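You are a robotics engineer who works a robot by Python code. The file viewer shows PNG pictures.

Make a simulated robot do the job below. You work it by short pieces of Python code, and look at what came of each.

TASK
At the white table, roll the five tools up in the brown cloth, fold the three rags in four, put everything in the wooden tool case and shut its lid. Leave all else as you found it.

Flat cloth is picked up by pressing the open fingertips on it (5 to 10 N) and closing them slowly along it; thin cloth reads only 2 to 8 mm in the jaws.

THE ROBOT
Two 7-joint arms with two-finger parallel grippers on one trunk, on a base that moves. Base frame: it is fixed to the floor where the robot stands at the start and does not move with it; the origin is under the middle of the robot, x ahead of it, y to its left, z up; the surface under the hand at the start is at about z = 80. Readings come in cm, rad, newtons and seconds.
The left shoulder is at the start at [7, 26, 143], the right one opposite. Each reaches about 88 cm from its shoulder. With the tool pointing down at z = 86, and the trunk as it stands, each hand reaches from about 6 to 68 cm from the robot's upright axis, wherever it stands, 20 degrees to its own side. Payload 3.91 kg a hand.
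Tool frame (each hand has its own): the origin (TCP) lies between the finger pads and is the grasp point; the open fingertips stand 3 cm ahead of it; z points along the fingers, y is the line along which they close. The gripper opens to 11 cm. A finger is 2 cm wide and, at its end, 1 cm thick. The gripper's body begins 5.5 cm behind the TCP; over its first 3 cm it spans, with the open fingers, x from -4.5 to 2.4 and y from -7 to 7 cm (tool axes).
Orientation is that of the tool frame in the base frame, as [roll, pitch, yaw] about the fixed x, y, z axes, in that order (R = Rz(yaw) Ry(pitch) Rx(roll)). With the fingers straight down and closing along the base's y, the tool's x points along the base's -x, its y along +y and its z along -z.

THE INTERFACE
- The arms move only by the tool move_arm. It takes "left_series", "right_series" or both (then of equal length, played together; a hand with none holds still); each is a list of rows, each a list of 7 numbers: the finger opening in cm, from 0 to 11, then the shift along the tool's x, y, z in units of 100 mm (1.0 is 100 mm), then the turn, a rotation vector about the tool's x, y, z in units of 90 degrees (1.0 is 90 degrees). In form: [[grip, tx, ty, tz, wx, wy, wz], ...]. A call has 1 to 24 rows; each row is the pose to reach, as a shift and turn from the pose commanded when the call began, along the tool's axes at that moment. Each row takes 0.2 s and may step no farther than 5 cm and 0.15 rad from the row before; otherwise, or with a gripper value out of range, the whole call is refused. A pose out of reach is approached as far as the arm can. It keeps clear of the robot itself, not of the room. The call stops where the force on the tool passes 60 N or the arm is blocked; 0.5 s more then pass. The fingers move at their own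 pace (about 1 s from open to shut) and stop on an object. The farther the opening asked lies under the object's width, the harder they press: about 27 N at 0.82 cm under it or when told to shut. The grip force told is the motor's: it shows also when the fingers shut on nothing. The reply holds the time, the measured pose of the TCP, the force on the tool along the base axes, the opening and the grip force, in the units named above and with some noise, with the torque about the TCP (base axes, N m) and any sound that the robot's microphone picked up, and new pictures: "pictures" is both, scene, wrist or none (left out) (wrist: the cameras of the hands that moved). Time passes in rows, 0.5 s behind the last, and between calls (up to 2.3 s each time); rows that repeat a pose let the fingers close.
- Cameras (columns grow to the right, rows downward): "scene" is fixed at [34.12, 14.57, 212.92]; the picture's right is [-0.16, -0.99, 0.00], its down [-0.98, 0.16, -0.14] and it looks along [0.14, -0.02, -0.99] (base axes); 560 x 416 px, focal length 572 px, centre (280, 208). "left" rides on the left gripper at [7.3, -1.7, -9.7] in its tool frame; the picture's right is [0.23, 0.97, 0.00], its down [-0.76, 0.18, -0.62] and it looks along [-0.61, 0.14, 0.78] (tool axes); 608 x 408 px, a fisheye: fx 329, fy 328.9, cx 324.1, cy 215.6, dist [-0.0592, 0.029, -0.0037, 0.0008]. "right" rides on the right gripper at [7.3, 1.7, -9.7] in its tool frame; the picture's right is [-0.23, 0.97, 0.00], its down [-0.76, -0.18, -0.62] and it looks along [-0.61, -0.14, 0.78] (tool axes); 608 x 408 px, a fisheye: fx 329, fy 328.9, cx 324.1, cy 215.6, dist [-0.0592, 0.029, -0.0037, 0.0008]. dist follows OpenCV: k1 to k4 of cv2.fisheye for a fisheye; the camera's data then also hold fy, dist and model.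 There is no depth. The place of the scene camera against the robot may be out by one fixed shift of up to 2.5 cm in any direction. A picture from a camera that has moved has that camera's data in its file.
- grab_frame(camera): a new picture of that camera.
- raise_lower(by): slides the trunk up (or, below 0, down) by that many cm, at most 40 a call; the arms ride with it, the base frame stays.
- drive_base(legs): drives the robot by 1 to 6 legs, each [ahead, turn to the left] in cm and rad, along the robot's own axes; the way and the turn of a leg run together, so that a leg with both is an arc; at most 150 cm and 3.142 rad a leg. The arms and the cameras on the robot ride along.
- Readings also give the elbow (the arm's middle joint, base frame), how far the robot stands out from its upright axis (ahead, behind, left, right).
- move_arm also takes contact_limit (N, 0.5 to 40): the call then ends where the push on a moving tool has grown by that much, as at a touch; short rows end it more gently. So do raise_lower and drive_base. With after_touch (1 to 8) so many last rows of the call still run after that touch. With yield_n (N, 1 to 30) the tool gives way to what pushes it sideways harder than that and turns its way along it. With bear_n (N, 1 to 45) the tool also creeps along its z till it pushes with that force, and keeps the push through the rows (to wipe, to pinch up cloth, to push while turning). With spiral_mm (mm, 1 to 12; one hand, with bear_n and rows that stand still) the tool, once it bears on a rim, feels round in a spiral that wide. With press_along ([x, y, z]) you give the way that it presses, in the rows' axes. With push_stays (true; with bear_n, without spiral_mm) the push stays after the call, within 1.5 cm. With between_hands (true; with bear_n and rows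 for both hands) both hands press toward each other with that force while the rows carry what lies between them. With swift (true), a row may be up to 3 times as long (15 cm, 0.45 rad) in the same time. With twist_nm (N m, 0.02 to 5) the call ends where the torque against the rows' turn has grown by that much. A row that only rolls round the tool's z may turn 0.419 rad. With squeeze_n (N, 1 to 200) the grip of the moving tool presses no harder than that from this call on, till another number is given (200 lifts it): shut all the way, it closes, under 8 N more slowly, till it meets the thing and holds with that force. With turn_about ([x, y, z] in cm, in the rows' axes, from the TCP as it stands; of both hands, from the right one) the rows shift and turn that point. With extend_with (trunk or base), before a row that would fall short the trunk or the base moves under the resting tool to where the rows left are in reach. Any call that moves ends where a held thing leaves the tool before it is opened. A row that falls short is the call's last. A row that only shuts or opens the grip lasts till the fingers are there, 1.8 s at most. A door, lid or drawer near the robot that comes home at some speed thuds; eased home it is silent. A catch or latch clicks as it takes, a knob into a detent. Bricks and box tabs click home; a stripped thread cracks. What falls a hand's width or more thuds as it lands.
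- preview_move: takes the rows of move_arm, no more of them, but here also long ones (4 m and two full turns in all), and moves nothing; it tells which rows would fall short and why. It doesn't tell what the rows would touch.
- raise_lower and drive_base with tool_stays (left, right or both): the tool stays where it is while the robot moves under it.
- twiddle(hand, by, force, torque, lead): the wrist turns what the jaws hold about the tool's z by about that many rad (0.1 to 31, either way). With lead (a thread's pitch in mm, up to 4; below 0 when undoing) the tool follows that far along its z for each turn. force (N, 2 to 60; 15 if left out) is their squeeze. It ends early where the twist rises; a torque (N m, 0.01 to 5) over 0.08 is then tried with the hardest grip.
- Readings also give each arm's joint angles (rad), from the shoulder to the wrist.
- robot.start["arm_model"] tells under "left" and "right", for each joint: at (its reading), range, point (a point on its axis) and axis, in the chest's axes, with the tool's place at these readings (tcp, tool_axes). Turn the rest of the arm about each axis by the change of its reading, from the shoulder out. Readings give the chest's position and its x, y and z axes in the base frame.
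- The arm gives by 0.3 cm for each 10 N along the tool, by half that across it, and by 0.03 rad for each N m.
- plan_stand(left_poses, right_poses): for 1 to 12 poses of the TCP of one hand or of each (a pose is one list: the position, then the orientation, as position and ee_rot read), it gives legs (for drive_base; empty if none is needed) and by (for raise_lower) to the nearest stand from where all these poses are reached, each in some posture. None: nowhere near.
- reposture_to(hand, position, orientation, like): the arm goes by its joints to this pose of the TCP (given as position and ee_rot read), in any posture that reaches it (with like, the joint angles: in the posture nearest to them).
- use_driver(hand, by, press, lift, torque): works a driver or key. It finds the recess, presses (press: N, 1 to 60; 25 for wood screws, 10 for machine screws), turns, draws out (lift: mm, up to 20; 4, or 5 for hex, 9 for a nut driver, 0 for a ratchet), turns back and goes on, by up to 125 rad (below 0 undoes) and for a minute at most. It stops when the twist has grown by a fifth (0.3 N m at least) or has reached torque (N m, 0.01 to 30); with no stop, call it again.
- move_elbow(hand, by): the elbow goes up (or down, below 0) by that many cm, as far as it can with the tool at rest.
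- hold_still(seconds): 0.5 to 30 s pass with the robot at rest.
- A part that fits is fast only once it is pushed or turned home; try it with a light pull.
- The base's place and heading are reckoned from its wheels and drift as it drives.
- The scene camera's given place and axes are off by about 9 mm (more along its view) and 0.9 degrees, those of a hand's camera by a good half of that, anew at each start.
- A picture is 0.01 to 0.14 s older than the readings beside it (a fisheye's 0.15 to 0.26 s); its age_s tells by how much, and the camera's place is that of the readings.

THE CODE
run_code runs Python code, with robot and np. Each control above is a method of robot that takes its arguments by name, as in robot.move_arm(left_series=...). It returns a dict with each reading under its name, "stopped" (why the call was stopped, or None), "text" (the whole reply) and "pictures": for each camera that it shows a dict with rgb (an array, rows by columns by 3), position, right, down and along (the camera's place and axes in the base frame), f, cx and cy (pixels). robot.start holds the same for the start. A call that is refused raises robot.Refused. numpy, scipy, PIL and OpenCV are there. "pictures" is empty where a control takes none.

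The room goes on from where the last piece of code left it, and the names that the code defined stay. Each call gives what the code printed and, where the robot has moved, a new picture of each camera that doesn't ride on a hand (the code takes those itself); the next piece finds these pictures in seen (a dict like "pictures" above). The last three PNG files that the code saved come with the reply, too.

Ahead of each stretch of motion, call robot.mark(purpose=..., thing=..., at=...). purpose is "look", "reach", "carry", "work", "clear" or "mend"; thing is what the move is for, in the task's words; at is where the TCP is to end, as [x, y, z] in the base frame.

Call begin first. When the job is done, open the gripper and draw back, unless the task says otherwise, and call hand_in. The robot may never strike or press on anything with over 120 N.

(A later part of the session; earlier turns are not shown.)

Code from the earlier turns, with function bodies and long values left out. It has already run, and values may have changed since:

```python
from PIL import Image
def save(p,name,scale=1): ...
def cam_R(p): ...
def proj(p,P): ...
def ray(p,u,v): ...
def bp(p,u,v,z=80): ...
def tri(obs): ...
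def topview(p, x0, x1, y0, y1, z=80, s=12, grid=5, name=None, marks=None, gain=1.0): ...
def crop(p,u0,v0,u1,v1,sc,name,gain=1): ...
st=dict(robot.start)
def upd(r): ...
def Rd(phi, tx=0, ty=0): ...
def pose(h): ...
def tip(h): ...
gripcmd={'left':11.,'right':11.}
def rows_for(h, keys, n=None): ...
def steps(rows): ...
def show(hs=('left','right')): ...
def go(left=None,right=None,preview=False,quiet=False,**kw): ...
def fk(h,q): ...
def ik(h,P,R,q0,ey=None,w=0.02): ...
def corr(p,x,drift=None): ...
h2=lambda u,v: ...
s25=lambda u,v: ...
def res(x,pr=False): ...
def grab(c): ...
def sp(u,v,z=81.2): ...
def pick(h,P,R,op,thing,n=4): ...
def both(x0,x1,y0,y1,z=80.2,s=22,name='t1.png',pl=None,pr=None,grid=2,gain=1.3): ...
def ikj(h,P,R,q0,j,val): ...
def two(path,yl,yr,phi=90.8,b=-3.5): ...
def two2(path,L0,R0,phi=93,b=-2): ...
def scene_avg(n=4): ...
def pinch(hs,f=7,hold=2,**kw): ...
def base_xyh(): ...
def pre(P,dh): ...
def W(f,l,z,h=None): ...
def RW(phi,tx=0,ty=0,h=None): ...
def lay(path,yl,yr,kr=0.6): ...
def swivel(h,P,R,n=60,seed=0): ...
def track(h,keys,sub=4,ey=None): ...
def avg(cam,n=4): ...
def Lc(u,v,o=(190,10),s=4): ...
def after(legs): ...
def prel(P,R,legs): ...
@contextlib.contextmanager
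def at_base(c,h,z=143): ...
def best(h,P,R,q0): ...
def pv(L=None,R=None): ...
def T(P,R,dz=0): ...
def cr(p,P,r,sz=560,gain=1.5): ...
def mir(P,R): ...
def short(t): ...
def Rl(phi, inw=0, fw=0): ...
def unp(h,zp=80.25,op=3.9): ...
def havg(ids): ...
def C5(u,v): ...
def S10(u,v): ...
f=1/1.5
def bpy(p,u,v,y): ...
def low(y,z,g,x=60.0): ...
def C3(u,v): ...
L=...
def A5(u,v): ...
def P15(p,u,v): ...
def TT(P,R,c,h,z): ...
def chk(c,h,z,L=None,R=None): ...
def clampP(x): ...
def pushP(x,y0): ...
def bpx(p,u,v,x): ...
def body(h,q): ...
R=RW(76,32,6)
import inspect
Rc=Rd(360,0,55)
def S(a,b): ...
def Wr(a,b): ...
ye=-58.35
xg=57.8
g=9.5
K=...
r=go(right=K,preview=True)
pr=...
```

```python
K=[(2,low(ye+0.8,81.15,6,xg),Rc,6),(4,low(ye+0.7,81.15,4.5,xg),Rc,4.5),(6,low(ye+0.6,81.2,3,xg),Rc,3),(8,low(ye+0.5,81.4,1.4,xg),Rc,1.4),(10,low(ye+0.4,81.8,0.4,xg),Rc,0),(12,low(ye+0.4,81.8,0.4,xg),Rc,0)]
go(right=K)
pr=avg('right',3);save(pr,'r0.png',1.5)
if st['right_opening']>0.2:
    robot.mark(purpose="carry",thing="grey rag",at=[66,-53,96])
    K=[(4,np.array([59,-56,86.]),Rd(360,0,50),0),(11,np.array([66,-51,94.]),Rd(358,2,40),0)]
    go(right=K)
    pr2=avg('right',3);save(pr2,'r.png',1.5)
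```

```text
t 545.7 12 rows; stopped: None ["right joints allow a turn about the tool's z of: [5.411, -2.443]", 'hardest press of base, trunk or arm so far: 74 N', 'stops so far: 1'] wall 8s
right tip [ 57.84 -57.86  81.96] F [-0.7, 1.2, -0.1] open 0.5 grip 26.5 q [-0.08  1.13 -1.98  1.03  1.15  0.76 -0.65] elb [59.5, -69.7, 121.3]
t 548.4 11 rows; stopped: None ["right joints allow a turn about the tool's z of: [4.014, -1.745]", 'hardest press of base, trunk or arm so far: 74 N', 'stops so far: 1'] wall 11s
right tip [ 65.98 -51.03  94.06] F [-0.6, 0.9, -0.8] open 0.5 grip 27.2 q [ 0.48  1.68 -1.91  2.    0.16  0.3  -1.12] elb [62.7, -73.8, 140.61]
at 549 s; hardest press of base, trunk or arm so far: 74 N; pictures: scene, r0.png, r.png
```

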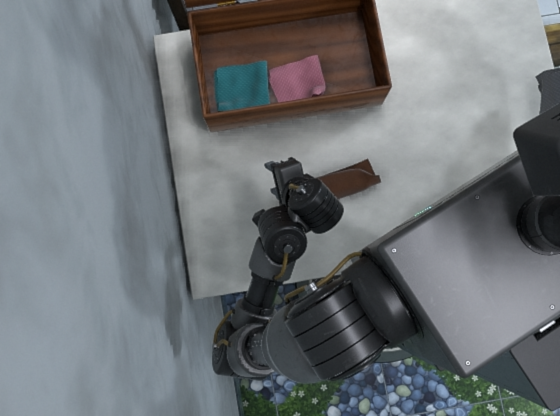

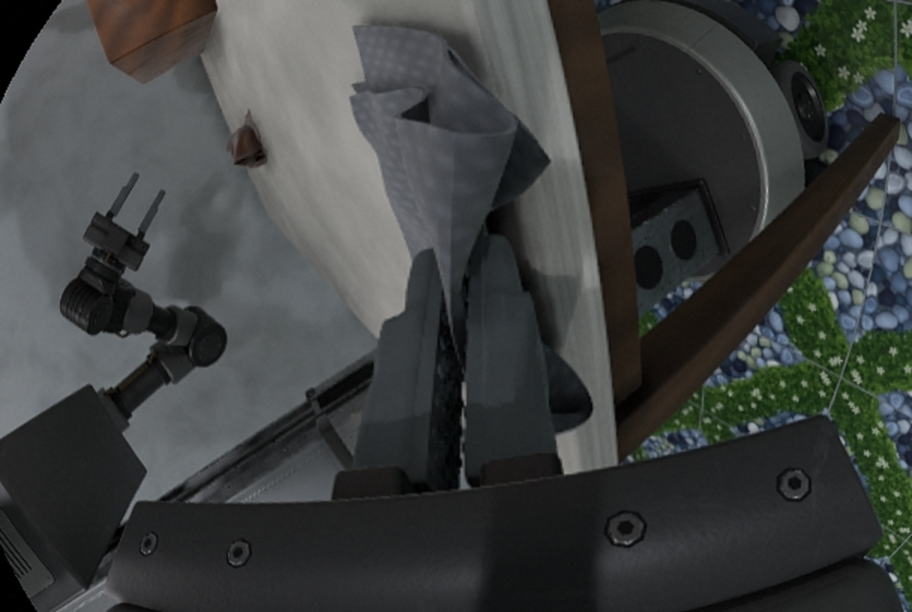

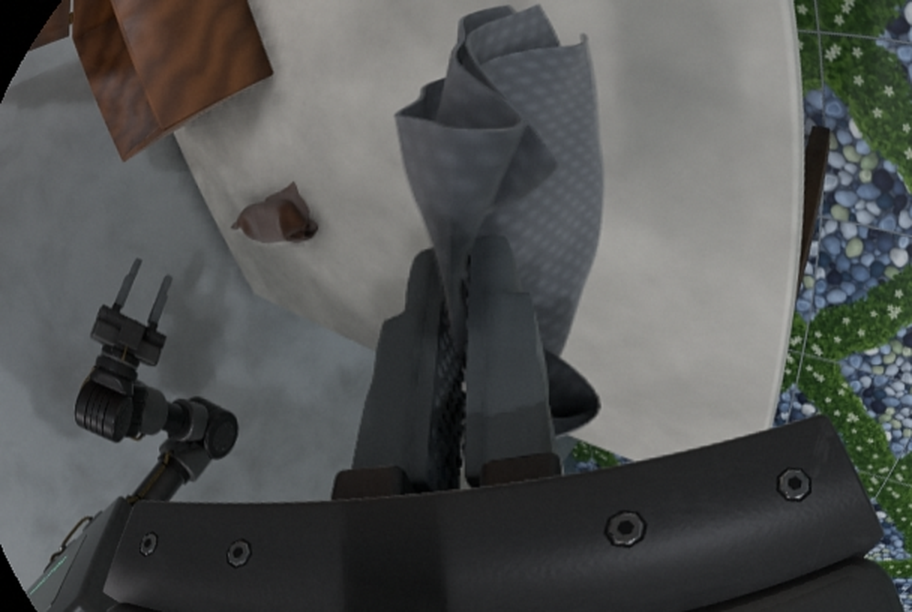

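```python
xg=81.7
robot.mark(purpose="carry",thing="grey rag",at=[81.7,-8.9,87.6])
K=[(6,np.array([77,-38,103.]),Rd(358,1,40),0),(11,np.array([81.5,-22,106.]),Rd(359,0,40),0),(15,np.array([81.8,-10,104.5]),Rd(360,0,40),0),(19,np.array([xg,-4,99.]),Rd(360,0,40),0),(22,np.array([xg,-3.0,95.]),Rd(360,0,40),0),(23,np.array([xg,-3.0,94.6]),Rd(360,0,40),0)]
r=go(right=K,preview=True)
track('right',K)
if 'every row' in r['text']:
    go(right=K)
    pr2=avg('right',3);save(pr2,'r.png',1.5)
    p=scene_avg(4);crop(p,230,0,410,130,6,'s.png',1.3)
```

```text
23 rows [(np.float64(3.66), np.float64(0.006))] every row is in reach
[ 77. -38. 103.] q [ 0.78  1.62 -1.46  2.21 -0.44  0.1  -0.71] e 0.00 elb [ 65.2 -72.7 139.3]
[ 81.5 -22.  106. ] q [ 1.03  1.19 -1.34  2.21 -0.77 -0.13 -0.33] e 0.00 elb [ 76.2 -63.6 131.9]
[ 81.8 -10.  104.5] q [ 1.09  0.84 -1.37  2.07 -0.84 -0.3  -0.21] e 0.00 elb [ 82.  -52.6 127.8]
[81.7 -4.  99. ] q [ 1.01  0.66 -1.42  1.87 -0.75 -0.36 -0.32] e 0.00 elb [ 82.2 -46.6 123.6]
[81.7 -3.  95. ] q [ 0.95  0.61 -1.44  1.76 -0.67 -0.35 -0.42] e 0.00 elb [ 81.3 -45.4 121.4]
[81.7 -3.  94.6] q [ 0.94  0.61 -1.44  1.76 -0.66 -0.35 -0.43] e 0.00 elb [ 81.2 -45.4 121.2]
t 553.9 23 rows; stopped: None ["right joints allow a turn about the tool's z of: [3.665, -2.793]", 'hardest press of base, trunk or arm so far: 74 N', 'stops so far: 1'] wall 21s
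right tip [81.87 -3.01 94.7 ] F [-0.4, 0.6, -0.1] open 0.5 grip 27.4 q [ 0.92  0.61 -1.4   1.75 -0.68 -0.36 -0.45] elb [80.7, -45.6, 120.6]
at 554 s; hardest press of base, trunk or arm so far: 74 N; pictures: scene, r.png, s.png
```

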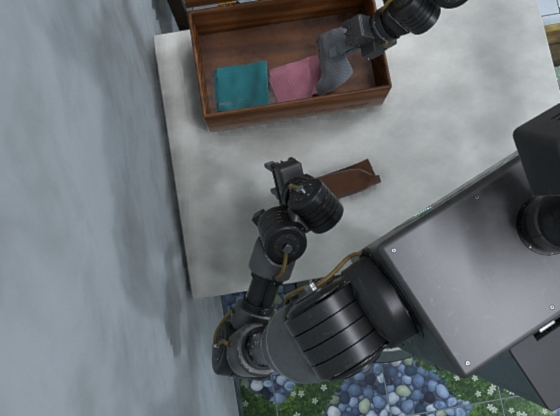

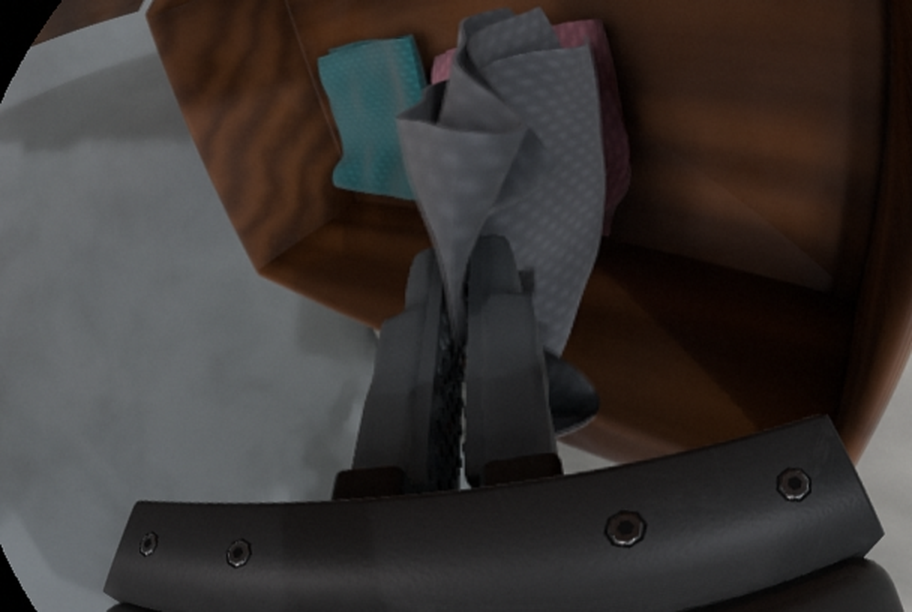

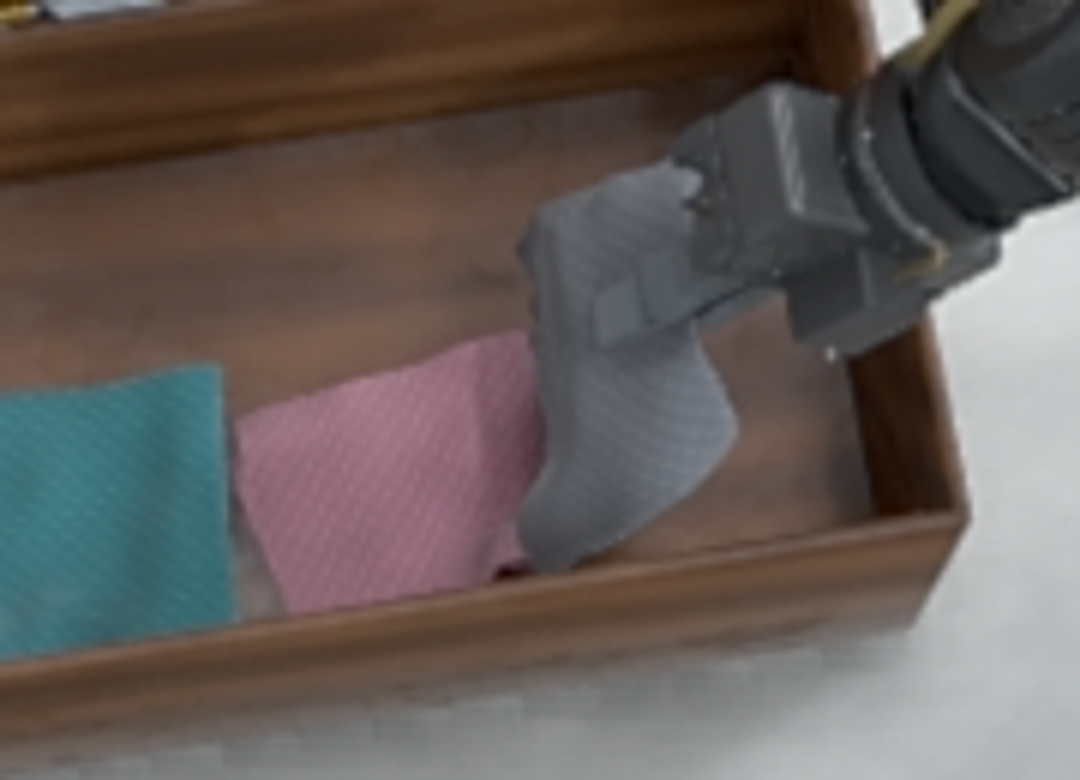

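```python
print(pr2['position'])
for nm,(a,b) in {'bottom far':(590,45),'bottom mid':(605,200),'bottom near':(563,352),'3rd far':(541,8),'near crease':(598,402)}.items():
    print(nm,[np.round(bp(pr2,a*f,b*f,z),1) for z in (84,85,86,87,88)])
for nm,(a,b) in {'near bottom':(550,570),'near left':(520,520),'far left':(520,250),'near crease':(736,430)}.items():
    print(nm,[np.round(bp(p,230+a/6,b/6,z),1) for z in (85,87,89,92,96)])
print(tri([(p,230+736/6,430/6),(pr2,598*f,402*f)]))
print(tri([(p,230+552/6,568/6),(pr2,563*f,352*f)]))
# rim of right wall: near right inner corner
print('rim corner',tri([(p,230+955/6,512/6),(pr2,850*f,440*f)]), bp(p,230+955/6,512/6,92), bp(pr2,845*f,425*f,92), bp(pr2,880*f,200*f,92))
print('left near rim corner',tri([(p,170+160/4.5,520/4.5),(pr2,262*f,272*f)]))
crop(pr2,480,0,608,330,3,'c.png',1.8)
```

```text
[ 89.   -12.   102.54]
bottom far [array([86.3, -2. , 84. ]), array([86.4, -2.5, 85. ]), array([86.6, -3. , 86. ]), array([86.7, -3.6, 87. ]), array([86.9, -4.1, 88. ])]
bottom mid [array([78.8, -1.6, 84. ]), array([79.3, -2.1, 85. ]), array([79.9, -2.7, 86. ]), array([80.4, -3.2, 87. ]), array([81. , -3.8, 88. ])]
bottom near [array([67.3,  2.5, 84. ]), array([68.5,  1.8, 85. ]), array([69.7,  1. , 86. ]), array([70.8,  0.2, 87. ]), array([72. , -0.6, 88. ])]
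3rd far [array([88.1,  0.1, 84. ]), array([88.2, -0.6, 85. ]), array([88.2, -1.2, 86. ]), array([88.3, -1.9, 87. ]), array([88.3, -2.5, 88. ])]
near crease [array([63.6,  0.2, 84. ]), array([64.9, -0.5, 85. ]), array([66.3, -1.1, 86. ]), array([67.7, -1.8, 87. ]), array([69.1, -2.4, 88. ])]
near bottom [array([76.4, -0.6, 85. ]), array([75.7, -0.4, 87. ]), array([75. , -0.2, 89. ]), array([74. ,  0.2, 92. ]), array([72.7,  0.7, 96. ])]
near left [array([78.5,  0.2, 85. ]), array([77.8,  0.4, 87. ]), array([77.1,  0.6, 89. ]), array([76.1,  1. , 92. ]), array([74.7,  1.4, 96. ])]
far left [array([89.4, -1.6, 85. ]), array([88.5, -1.3, 87. ]), array([87.6, -1.1, 89. ]), array([86.3, -0.7, 92. ]), array([84.6, -0.2, 96. ])]
near crease [array([80.8, -8.7, 85. ]), array([80.1, -8.3, 87. ]), array([79.3, -8. , 89. ]), array([78.2, -7.4, 92. ]), array([76.7, -6.7, 96. ])]
(array([77.5 , -6.77, 94.24]), [np.float64(0.26), np.float64(0.26)])
(array([74.34, -1.  , 89.64]), [np.float64(0.97), np.float64(0.97)])
rim corner (array([ 74.59, -15.17,  89.83]), [np.float64(0.12), np.float64(0.12)]) [ 73.88 -14.77  92.  ] [ 77.64 -14.13  92.  ] [ 84.64 -13.2   92.  ]
left near rim corner (array([73.46, 25.97, 91.59]), [np.float64(0.05), np.float64(0.05)])
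at 554 s; hardest press of base, trunk or arm so far: 74 N; pictures: c.png
```

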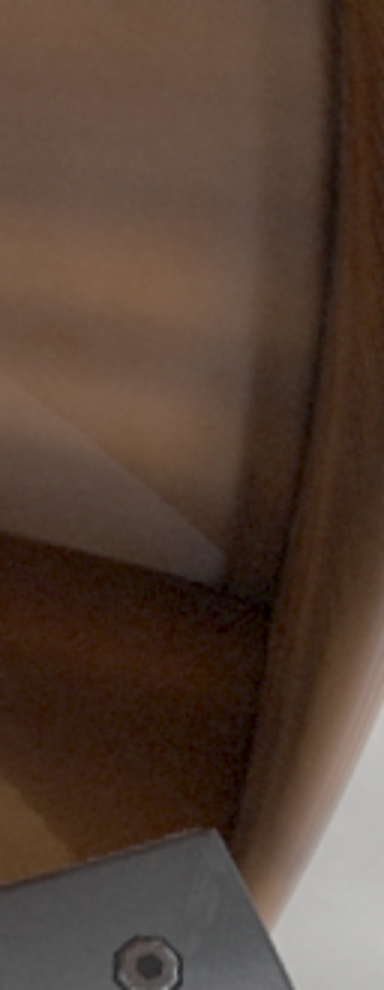

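```python
xg=82.0
K=[(3,np.array([xg,-1.0,93.2]),Rd(360,0,40),0),(5,np.array([xg,-1.3,92.0]),Rd(360,0,40),0),(8,np.array([xg,-3.3,90.7]),Rd(360,0,40),0),(11,np.array([xg,-5.5,89.2]),Rd(360,0,33),0),(14,np.array([xg,-7.3,87.2]),Rd(360,0,20),0),(17,np.array([xg,-8.4,85.6]),Rd(360,0,10),0),(19,np.array([xg,-9.0,84.6]),Rd(360,0,3),0)]
r=go(right=K,preview=True)
if 'every row' in r['text']:
    go(right=K,contact_limit=8)
    pr2=avg('right',3);save(pr2,'r.png',1.5)
    p=scene_avg(4);crop(p,230,0,410,130,6,'s.png',1.3)
```

```text
19 rows [(np.float64(1.03), np.float64(0.083))] every row is in reach
t 559.9 19 rows; stopped: None ["right joints allow a turn about the tool's z of: [3.316, -3.316]", 'hardest press of base, trunk or arm so far: 74 N', 'stops so far: 1'] wall 41s
right tip [82.   -9.06 84.6 ] F [-0.4, -0.4, 0.1] open 0.48 grip 27.6 q [ 1.03  0.3  -1.57  1.34 -1.22 -0.45 -0.22] elb [81.3, -33.2, 120.9]
at 560 s; hardest press of base, trunk or arm so far: 74 N; pictures: scene, r.png, s.png
```

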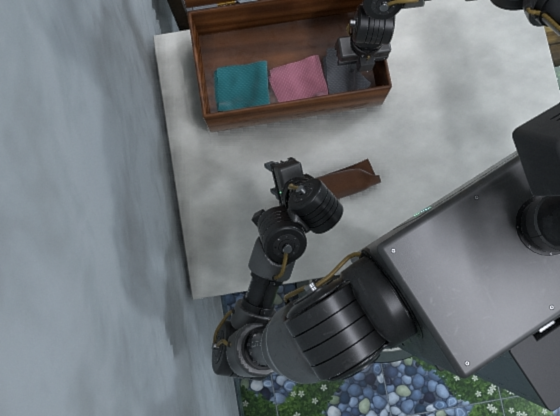

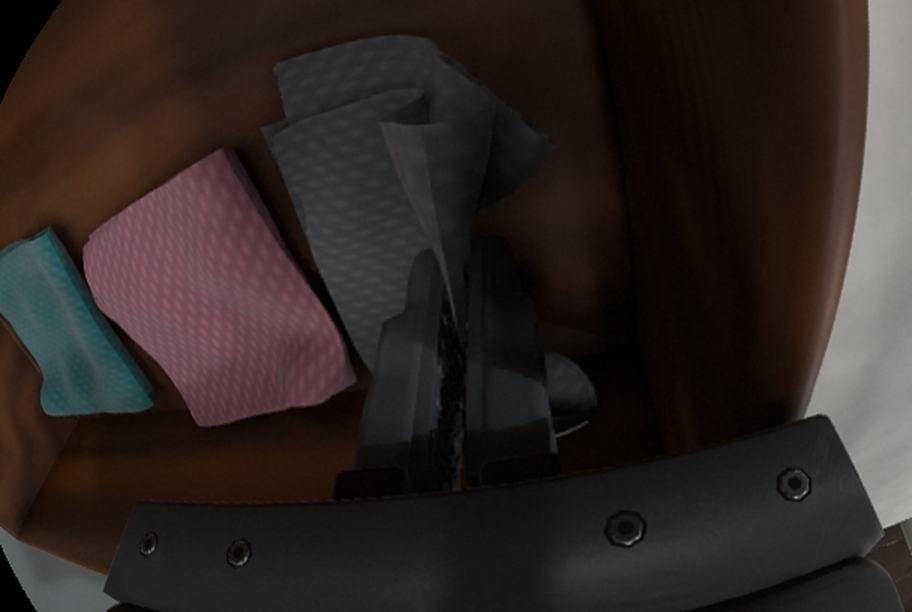

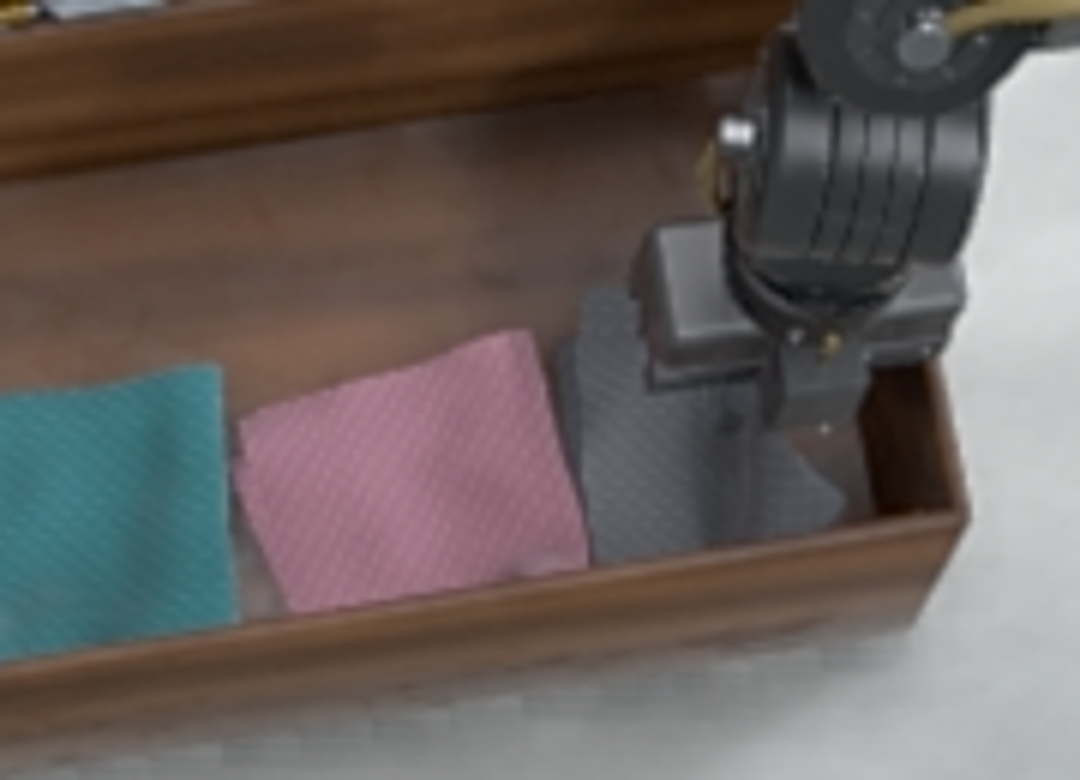

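```python
robot.mark(purpose="clear",thing="grey rag",at=[81.5,-9.5,97])
K=[(3,np.array([xg,-9.5,84.5]),Rd(360,0,0),2.2),(4,np.array([xg,-9.7,84.4]),Rd(360,0,-2),2.2),(6,np.array([xg,-10.3,84.5]),Rd(360,0,-5),2.2),(10,np.array([xg,-10.5,87.5]),Rd(360,0,-5),2.2),(14,np.array([xg,-9.5,94]),Rd(360,0,0),2.2)]
r=go(right=K,preview=True)
if 'every row' in r['text']:
    go(right=K)
    pr2=avg('right',3);save(pr2,'r.png',1.5)
    p=scene_avg(4);crop(p,230,0,410,130,6,'s.png',1.3)
    crop(pr2,200,20,450,280,3.8,'c.png',1.8)
```

```text
14 rows [(np.float64(1.99), np.float64(0.035))] every row is in reach
t 563.1 14 rows; stopped: None ["right joints allow a turn about the tool's z of: [2.793, -3.316]", 'hardest press of base, trunk or arm so far: 74 N', 'stops so far: 1'] wall 8s
right tip [81.95 -9.52 94.05] F [-0.1, -0.1, -0.1] open 2.21 grip 0.0 q [ 1.37  0.29 -1.86  1.61 -1.23 -0.21  0.16] elb [85.4, -31.2, 131.8]
at 563 s; hardest press of base, trunk or arm so far: 74 N; pictures: scene, r.png, s.png, c.png
```

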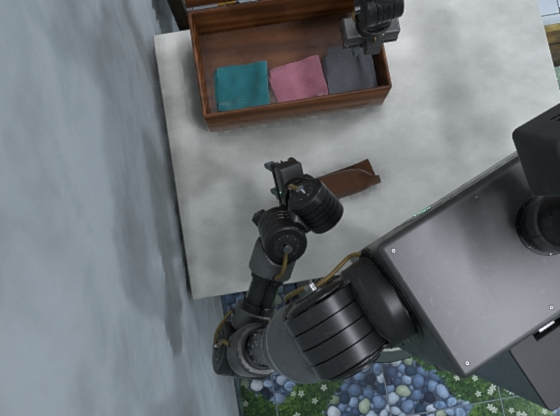

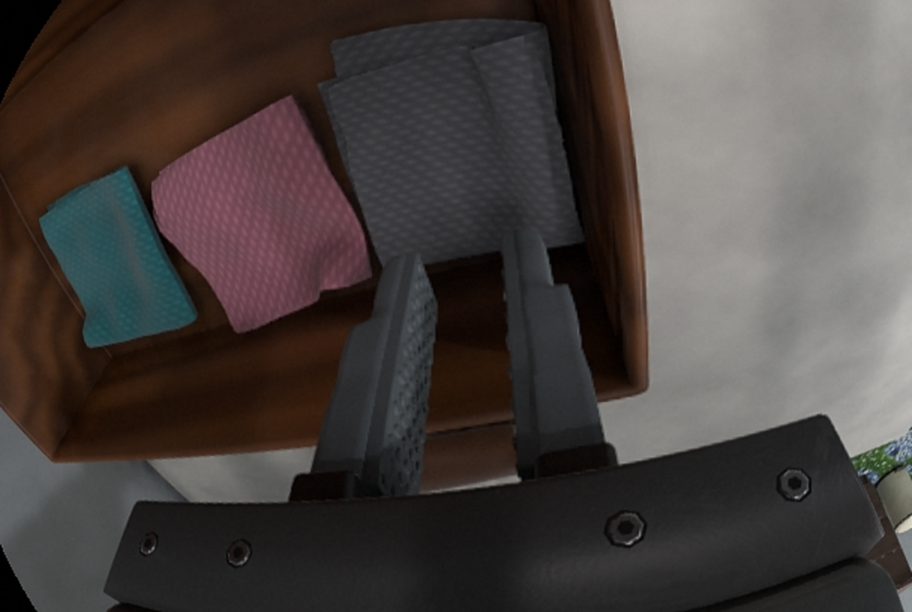

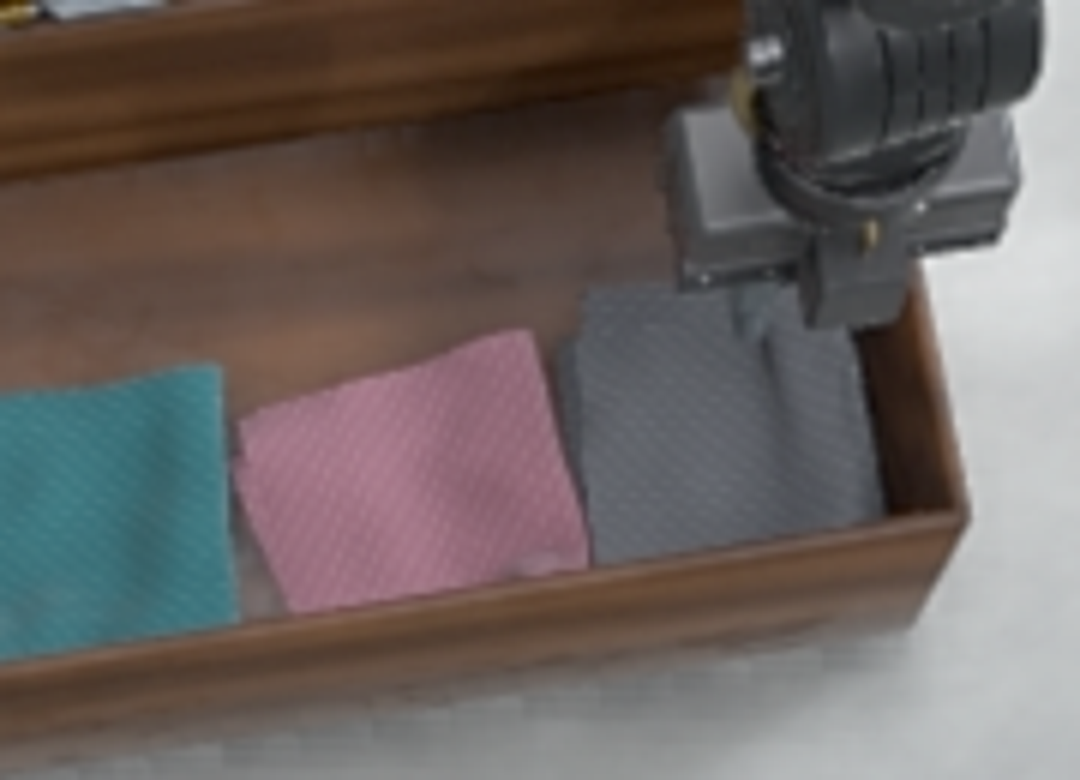

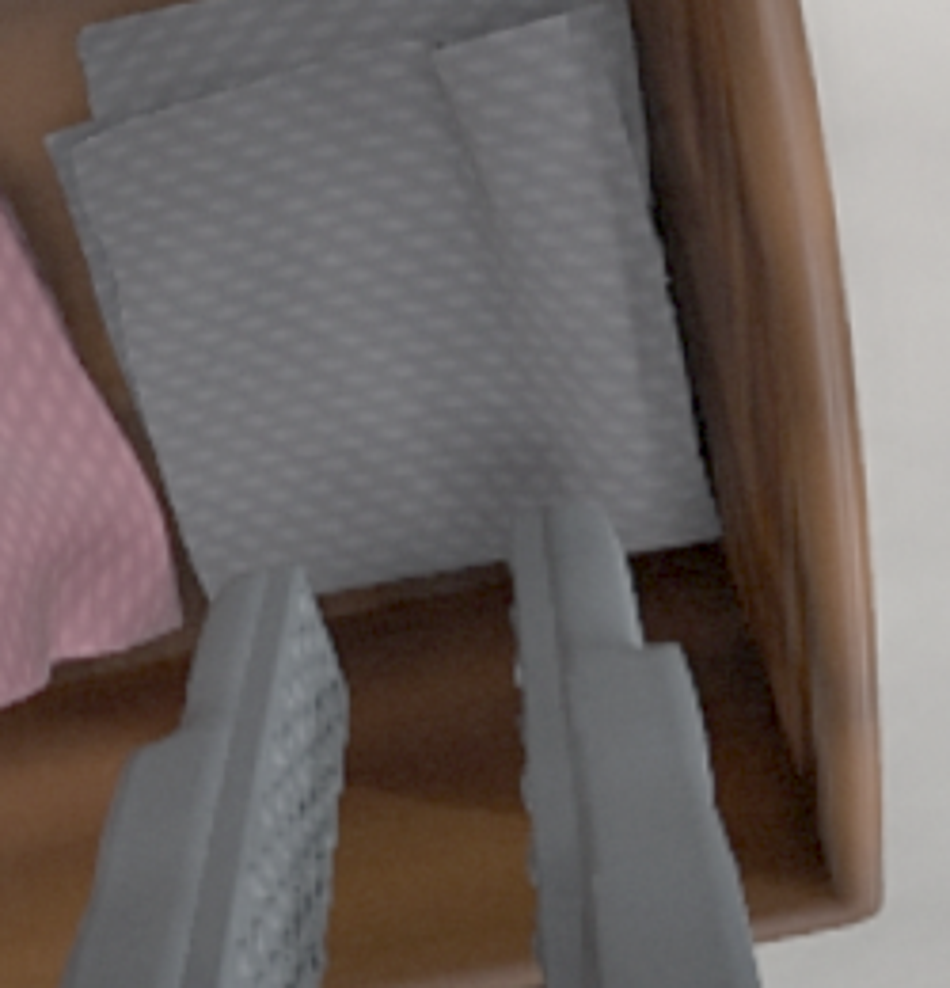

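```python
pl=avg('left',4);p=scene_avg(6)
a=topview(pl,48,66,-14,18,z=81.5,s=30,grid=2,marks=[tip('left')],gain=1.4)
b=topview(p,48,66,-14,18,z=81.5,s=30,grid=2,marks=[tip('left')],gain=1.4)
Image.fromarray(np.vstack([a,b])).save('t1.png')
c,hd=base_xyh()[:2],base_xyh()[2]
print(base_xyh(),st['chest position'])
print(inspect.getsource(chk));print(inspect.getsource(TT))
L=[((55,11.3,86),Rl(90)),((55,11.3,80.2),Rl(90)),((58,12,97),Rl(90,-3,5)),((72,14,101),Rl(90,-6,14)),((86,16,98),Rl(90,-8,22)),((92.3,16.3,88),Rl(90,-8,22)),((92.3,16.3,81.4),Rl(90,-8,22))]
R=[((55.6,-9.7,86),Rl(270)),((55.6,-9.7,80.2),Rl(270)),((58,-9,97),Rl(270,-3,5)),((72,-7,101),Rl(270,-6,14)),((86,-5,98),Rl(270,-8,22)),((92.3,-4.7,88),Rl(270,-8,22)),((92.3,-4.7,81.4),Rl(270,-8,22))]
print(pv(L,R))
track('left',[(0,np.array(P,float),Rm,0) for P,Rm in L]);track('right',[(0,np.array(P,float),Rm,0) for P,Rm in R])
```

```text
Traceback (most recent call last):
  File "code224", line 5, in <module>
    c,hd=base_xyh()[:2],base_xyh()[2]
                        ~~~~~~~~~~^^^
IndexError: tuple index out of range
at 563 s; hardest press of base, trunk or arm so far: 74 N; pictures: t1.png
```

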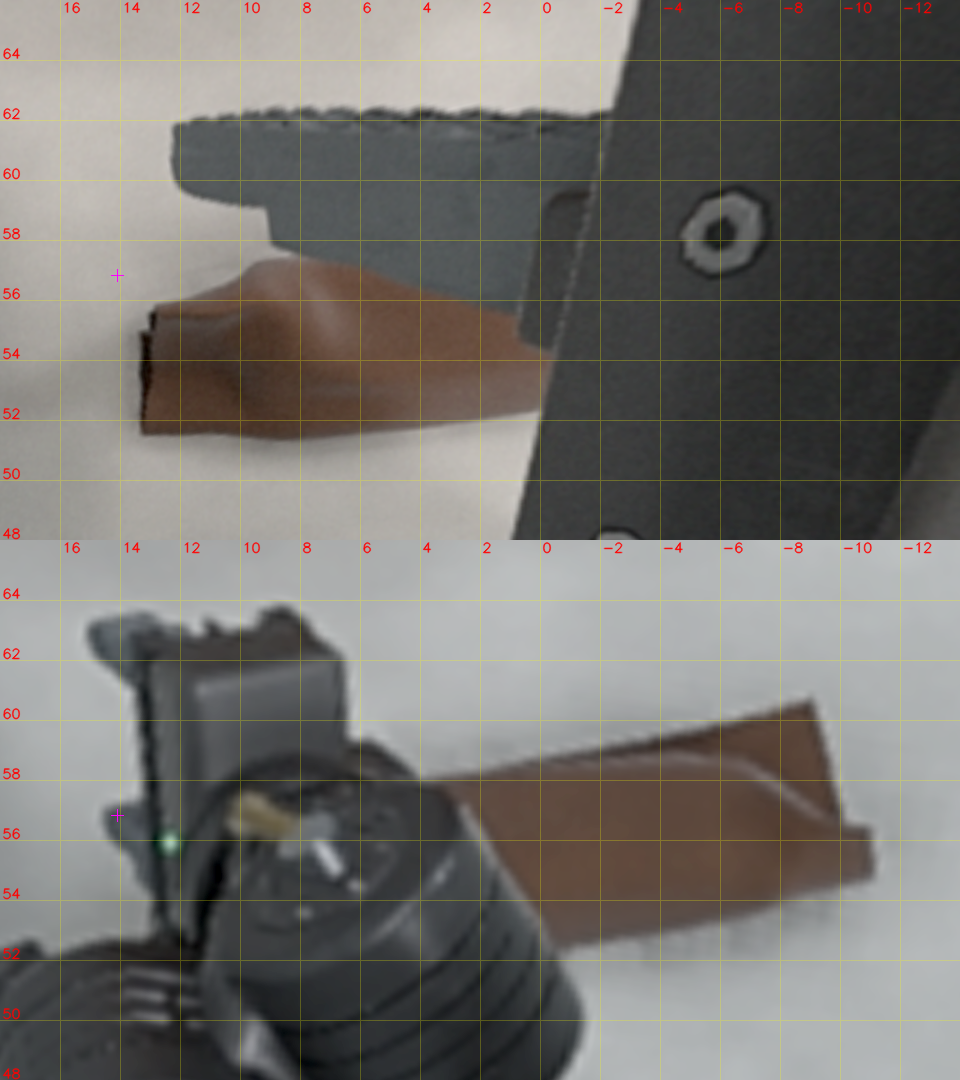

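```python
print(base_xyh(),st['chest position'])
L=[((54,11.8,86),Rl(90)),((54,11.8,80.2),Rl(90)),((58,12,97),Rl(90,-3,5)),((72,14,101),Rl(90,-6,14)),((86,16,98),Rl(90,-8,22)),((92.3,16.3,88),Rl(90,-8,22)),((92.3,16.3,81.4),Rl(90,-8,22))]
R=[((55.6,-9.7,86),Rl(270)),((55.6,-9.7,80.2),Rl(270)),((58,-9,97),Rl(270,-3,5)),((72,-7,101),Rl(270,-6,14)),((86,-5,98),Rl(270,-8,22)),((92.3,-4.7,88),Rl(270,-8,22)),((92.3,-4.7,81.4),Rl(270,-8,22))]
print(pv(L,R))
track('left',[(0,np.array(P,float),Rm,0) for P,Rm in L]);track('right',[(0,np.array(P,float),Rm,0) for P,Rm in R])
```

```text
(array([ 32.21, -17.27]), np.float64(23.452875635706775)) [32.21, -17.27, 139.96]
left hand would fall short: row 3, 4 (row 3: joint 6 at its end (1 is at the shoulder); short by 4.5 cm and 0.017 rad; another posture of the arm reaches the last pose; with extend_with the robot looks for a place from which the rows are in reach)
[54.  11.8 86. ] q [-0.2   0.05 -0.29  2.06 -0.04 -1.86 -1.65] e 0.00 elb [ 23.6   8.4 102.3]
[54.  11.8 80.2] q [-0.21  0.06 -0.29  1.89 -0.04 -1.67 -1.64] e 0.00 elb [ 23.1   8.6 102.4]
[58. 12. 97.] q [-0.08  0.09 -0.39  2.27  0.   -2.01 -1.58] e 2.84 elb [ 27.3  11.3 102.1]
[ 72.  14. 101.] q [ 0.28 -0.   -0.41  2.01  0.   -2.01 -1.56] e 0.65 elb [ 40.8  13.3 104.3]
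[86. 16. 98.] q [ 0.5  -0.06 -0.43  1.52  0.01 -1.62 -1.53] e 0.00 elb [ 48.4  14.2 108.2]
[92.3 16.3 88. ] q [ 0.64 -0.14 -0.44  0.93  0.01 -1.18 -1.51] e 0.00 elb [ 53.2  13.2 111.6]
[92.3 16.3 81.4] q [ 0.71 -0.18 -0.44  0.55  0.02 -0.89 -1.49] e 0.00 elb [ 55.5  12.3 113.7]
[55.6 -9.7 86. ] q [ 0.98 -0.04 -1.93  1.89 -1.47 -0.67  2.41] e 0.00 elb [ 75.4 -22.3 117.9]
[55.6 -9.7 80.2] q [ 0.89 -0.01 -1.98  1.7  -1.27 -0.73  2.15] e 0.00 elb [ 73.9 -24.2 115.1]
[58. -9. 97.] q [ 1.38 -0.22 -1.98  2.15 -1.47 -0.34  2.82] e 0.00 elb [ 77.1 -14.2 131.7]
[ 72.  -7. 101.] q [ 1.56 -0.08 -1.97  1.96 -1.47 -0.23  2.48] e 0.00 elb [ 81.1 -18.2 138.3]
[86. -5. 98.] q [ 1.54 -0.04 -2.1   1.51 -1.33 -0.29  2.04] e 0.00 elb [ 81.9 -19.6 137.3]
[92.3 -4.7 88. ] q [ 1.35 -0.09 -2.25  1.04 -1.07 -0.25  1.69] e 0.00 elb [ 79.9 -18.8 129.9]
[92.3 -4.7 81.4] q [ 1.19 -0.16 -2.33  0.75 -0.95 -0.2   1.58] e 0.00 elb [ 76.4 -17.3 124.2]
at 563 s; hardest press of base, trunk or arm so far: 74 N; pictures: scene
```

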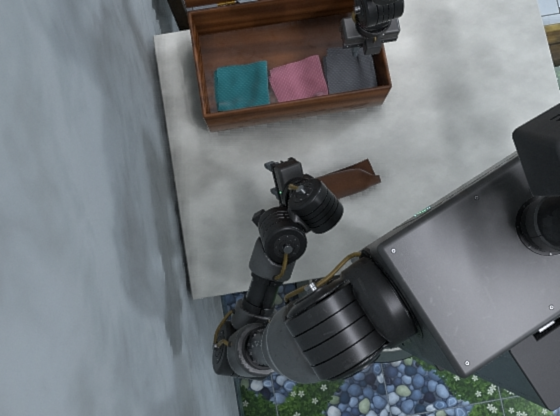

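```python
print(np.round(pose('left')[1],2))
KL=[(5,tip('left'),None,4.5),(9,np.array([55.3,12.6,91.]),Rl(93,0,14),6),(14,np.array([54.0,11.6,84.5]),Rl(94),7)]
KR=[(4,np.array([71,-9.5,95.5]),Rd(328,2,0),5),(10,np.array([59.5,-9.5,90.5]),Rd(288),8),(14,np.array([56.6,-9.5,84.5]),Rl(274),9.4)]
r=go(left=KL,right=KR,preview=True)
L=[((54,11.6,80.2),Rl(94)),((54.5,11.8,85),Rl(93,-2,8)),((57,12.5,92),Rl(92,-5,20)),((63,13.5,97),Rl(91,-7,25)),((74,15,97.5),Rl(90,-8,24)),((86,16,96),Rl(90,-8,22)),((91.5,16.2,90),Rl(90,-8,22)),((92.3,16.2,81.4),Rl(90,-8,22))]
R=[((56,-9.5,80.2),Rl(274)),((56,-9.3,85),Rl(273,-2,8)),((58,-8.6,92),Rl(272,-5,20)),((63.5,-7.6,97),Rl(271,-7,25)),((74,-6.1,97.5),Rl(270,-8,24)),((86,-5.1,96),Rl(270,-8,22)),((91.5,-4.9,90),Rl(270,-8,22)),((92.3,-4.9,81.4),Rl(270,-8,22))]
print(pv(L,R))
```

```text
[[-0.22  0.87  0.44]
 [ 0.95  0.09  0.3 ]
 [ 0.22  0.49 -0.84]]
16 rows [(np.float64(1.67), np.float64(0.117)), (np.float64(2.79), np.float64(0.138))] every row is in reach
right hand would fall short: row 3, 4 (row 3: joint 2, 5 at its end (1 is at the shoulder); short by 2.4 cm and 0.087 rad; another posture of the arm reaches the last pose; with extend_with the robot looks for a place from which the rows are in reach)
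at 563 s; hardest press of base, trunk or arm so far: 74 N; pictures: scene
```

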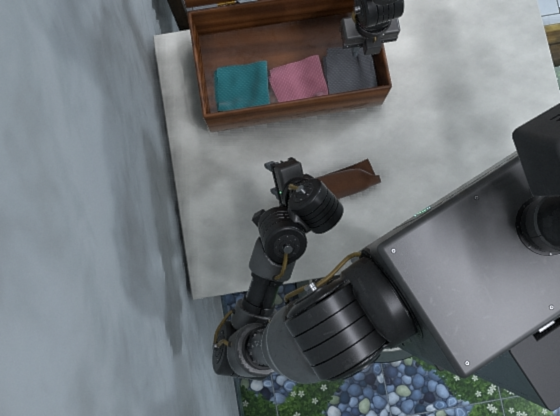

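```python
def prof(lean,dl=0,xs=(54,55,60,65,74,86,91.5,92.3),zs=(80.2,85,92,96.5,97,96,90,81.4)):
    L=[];R=[]
    for i,(x,z,fw) in enumerate(zip(xs,zs,lean)):
        s=[0,0.1,0.4,0.65,0.9,1,1,1][i]
        yl=11.6+4.6*s;d=dl*[0,0.3,1,1,0.6,0,0,0][i]
        L.append(((x,yl,z),Rl(94-4*s,-8*s,fw+d)));R.append(((x+1.8*(1-s),yl-21.1,z),Rl(274-4*s,-8*s,fw-d)))
    return L,R
for lean in [(0,2,6,10,15,22,22,22),(0,3,10,14,18,22,22,22),(0,4,13,18,20,22,22,22)]:
    for dl in (0,4):
        print(lean,dl,short(pv(*prof(lean,dl))))
```

```text
(0, 2, 6, 10, 15, 22, 22, 22) 0 every row is in reach
(0, 2, 6, 10, 15, 22, 22, 22) 4 every row is in reach
(0, 3, 10, 14, 18, 22, 22, 22) 0 every row is in reach
(0, 3, 10, 14, 18, 22, 22, 22) 4 every row is in reach
(0, 4, 13, 18, 20, 22, 22, 22) 0 every row is in reach
(0, 4, 13, 18, 20, 22, 22, 22) 4 every row is in reach
at 563 s; hardest press of base, trunk or arm so far: 74 N; pictures: scene
```

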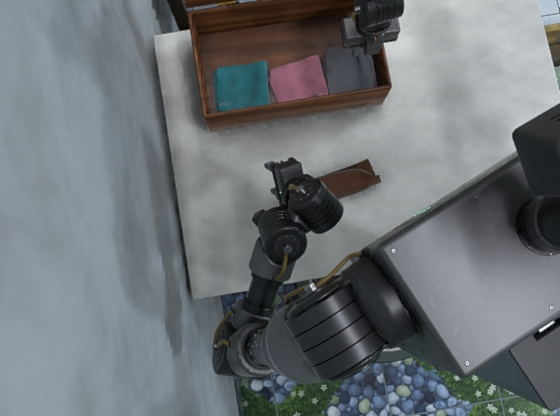

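```python
robot.mark(purpose="reach",thing="tool roll (brown cloth)",at=[56.6,-9.5,87.5])
go(left=KL,right=KR)
pl=avg('left',3);pr=avg('right',3)
save(pl,'l.png',1.5);save(pr,'r.png',1.5)
a=topview(pl,47,65,2,20,z=81.2,s=30,grid=2,marks=[tip('left')],gain=1.5)
b=topview(pr,47,65,-18,0,z=81.2,s=30,grid=2,marks=[tip('right')],gain=1.5)
Image.fromarray(np.hstack([a,b])).save('t1.png')
```

```text
t 566.9 16 rows; stopped: None ["left joints allow a turn about the tool's z of: [1.571, -1.047]", "right joints allow a turn about the tool's z of: [0.698, -5.411]", 'hardest press of base, trunk or arm so far: 74 N', 'stops so far: 1'] wall 3s
left tip [53.96 11.63 84.5 ] F [-0.1, -0.2, -0.2] open 7.01 grip 0.0 q [-0.17  0.15 -0.45  2.02  0.26 -1.81 -1.69] elb [23.3, 11.8, 102.5]
right tip [56.64 -9.52 84.47] F [-0.4, 0.3, 0.3] open 9.46 grip 0.1 q [ 1.11 -0.09 -2.14  1.85 -1.2  -0.58  2.3 ] elb [76.6, -19.8, 121.8]
at 567 s; hardest press of base, trunk or arm so far: 74 N; pictures: scene, l.png, r.png, t1.png
```

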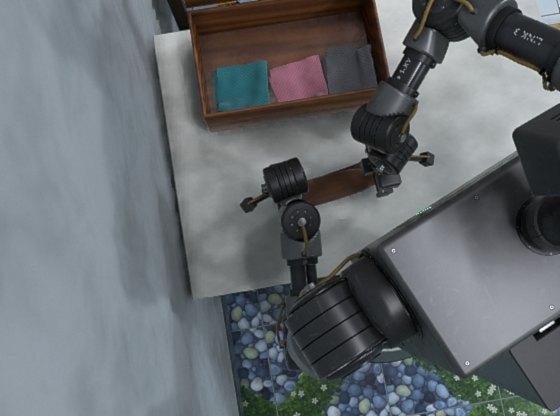

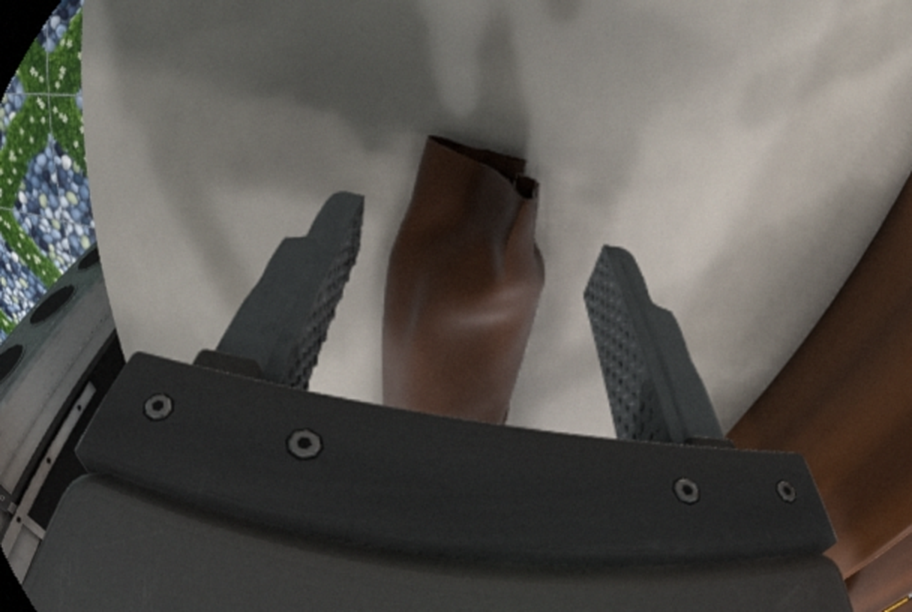

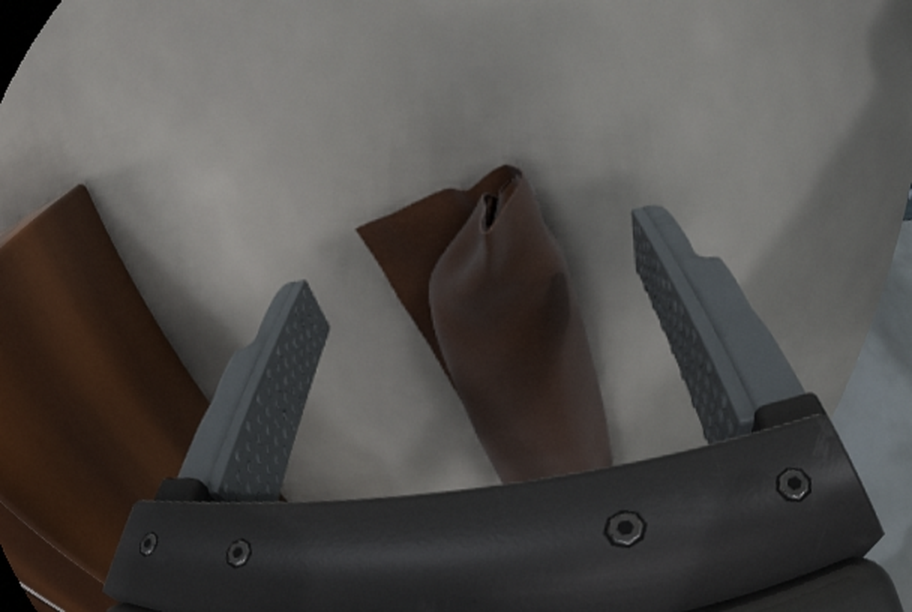

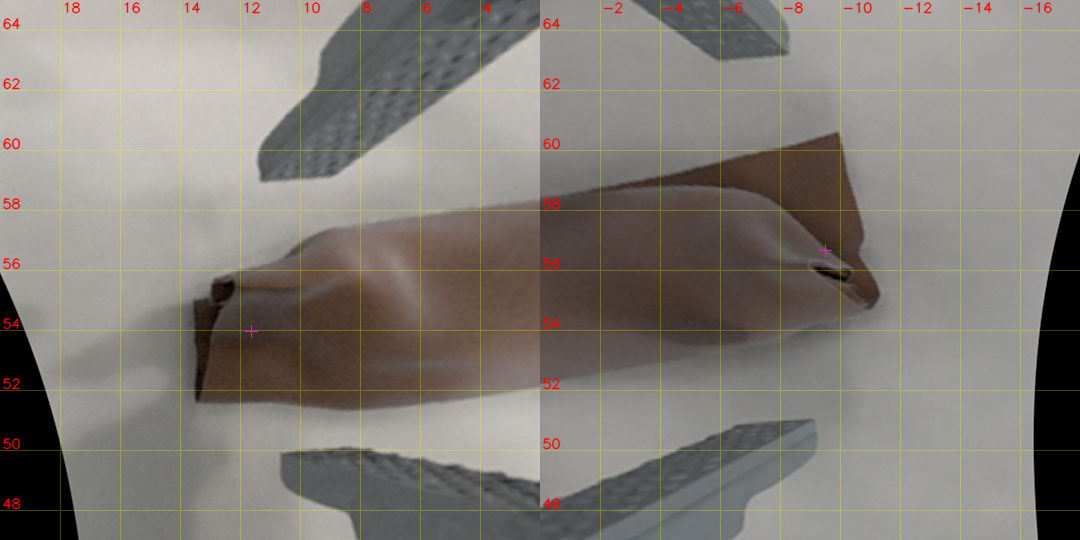

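```python
KL=[(3,np.array([53.9,11.45,81.0]),Rl(94),7),(5,np.array([53.9,11.45,80.2]),Rl(94),7)]
KR=[(3,np.array([56.5,-9.4,81.0]),Rl(274),9.4),(5,np.array([56.5,-9.4,80.2]),Rl(274),9.4)]
go(left=KL,right=KR,quiet=True)
n=15
a={'left_series':[[7,0,0,0,0,0,0]]*2+[[float(v),0,0,0,0,0,0] for v in np.linspace(7,1.3,n+1)[1:]]+[[0,0,0,0,0,0,0]]*3,
   'right_series':[[9.4,0,0,0,0,0,0]]*2+[[float(v),0,0.05*min(1,(i+1)/10),0,0,0,0] for i,v in enumerate(np.linspace(9.4,1.3,n+1)[1:])]+[[0,0,0.05,0,0,0,0]]*3}
print(np.round(pose('right')[1][:,1],2))
r=upd(robot.move_arm(**a,bear_n=3));gripcmd['left']=0;gripcmd['right']=0
print(r['stopped']);show()
pl=avg('left',3);pr=avg('right',3)
save(pl,'l.png',1.5);save(pr,'r.png',1.5)
```

```text
t 568.4 5 rows; stopped: None ["left joints allow a turn about the tool's z of: [2.094, -5.236]", "right joints allow a turn about the tool's z of: [1.047, -5.236]", 'hardest press of base, trunk or arm so far: 74 N', 'stops so far: 1'] wall 8s
[-1.   -0.07 -0.  ]
None
left tip [53.87 11.4  79.99] F [-0.5, -0.1, 3.5] open 0.62 grip 8.5 q [-0.19  0.11 -0.42  1.87  0.25 -1.66 -1.73] elb [23.0, 10.3, 102.5]
right tip [55.91 -9.41 79.99] F [0.3, 0.3, 4.1] open 0.42 grip 26.9 q [ 1.02 -0.09 -2.18  1.71 -1.09 -0.62  2.16] elb [75.0, -20.7, 118.8]
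at 585 s; hardest press of base, trunk or arm so far: 74 N; pictures: scene, l.png, r.png
```

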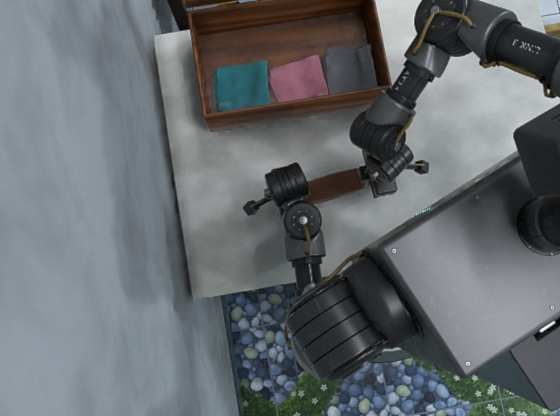

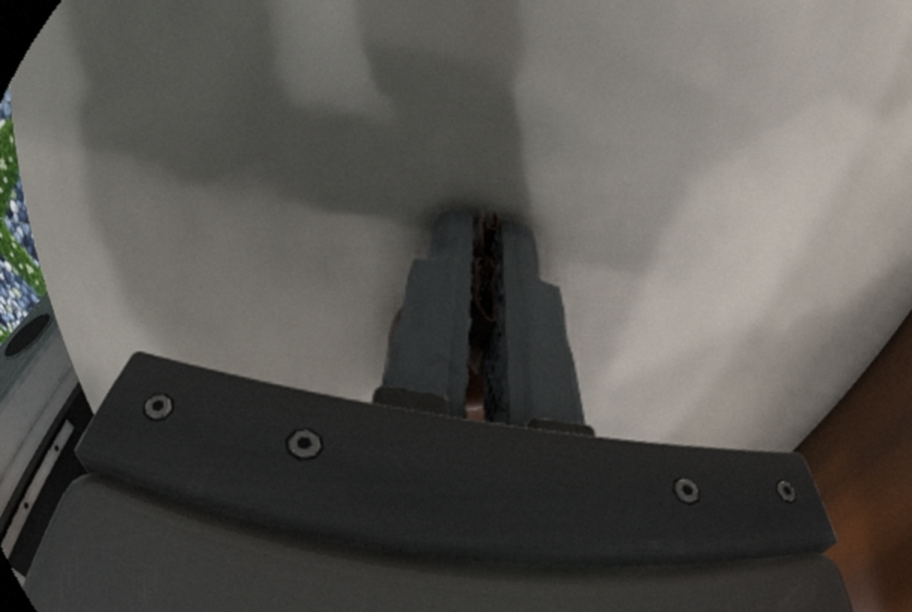

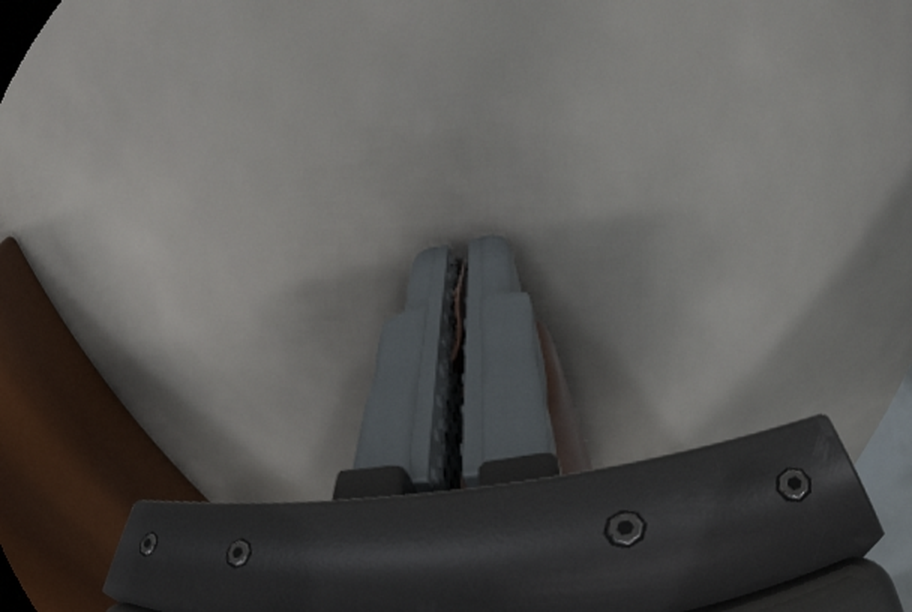

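```python
r=robot.grab_frame(camera='left');print(r['text'][:1500]);print([k for k in r])
p=scene_avg(4);crop(p,250,130,430,230,6,'s.png',1.3)
crop(pl,260,110,400,290,5,'c.png',2.0)
```

```text
taken
['stopped', 'text', 'taken', 'pictures']
at 585 s; hardest press of base, trunk or arm so far: 74 N; pictures: s.png, c.png
```

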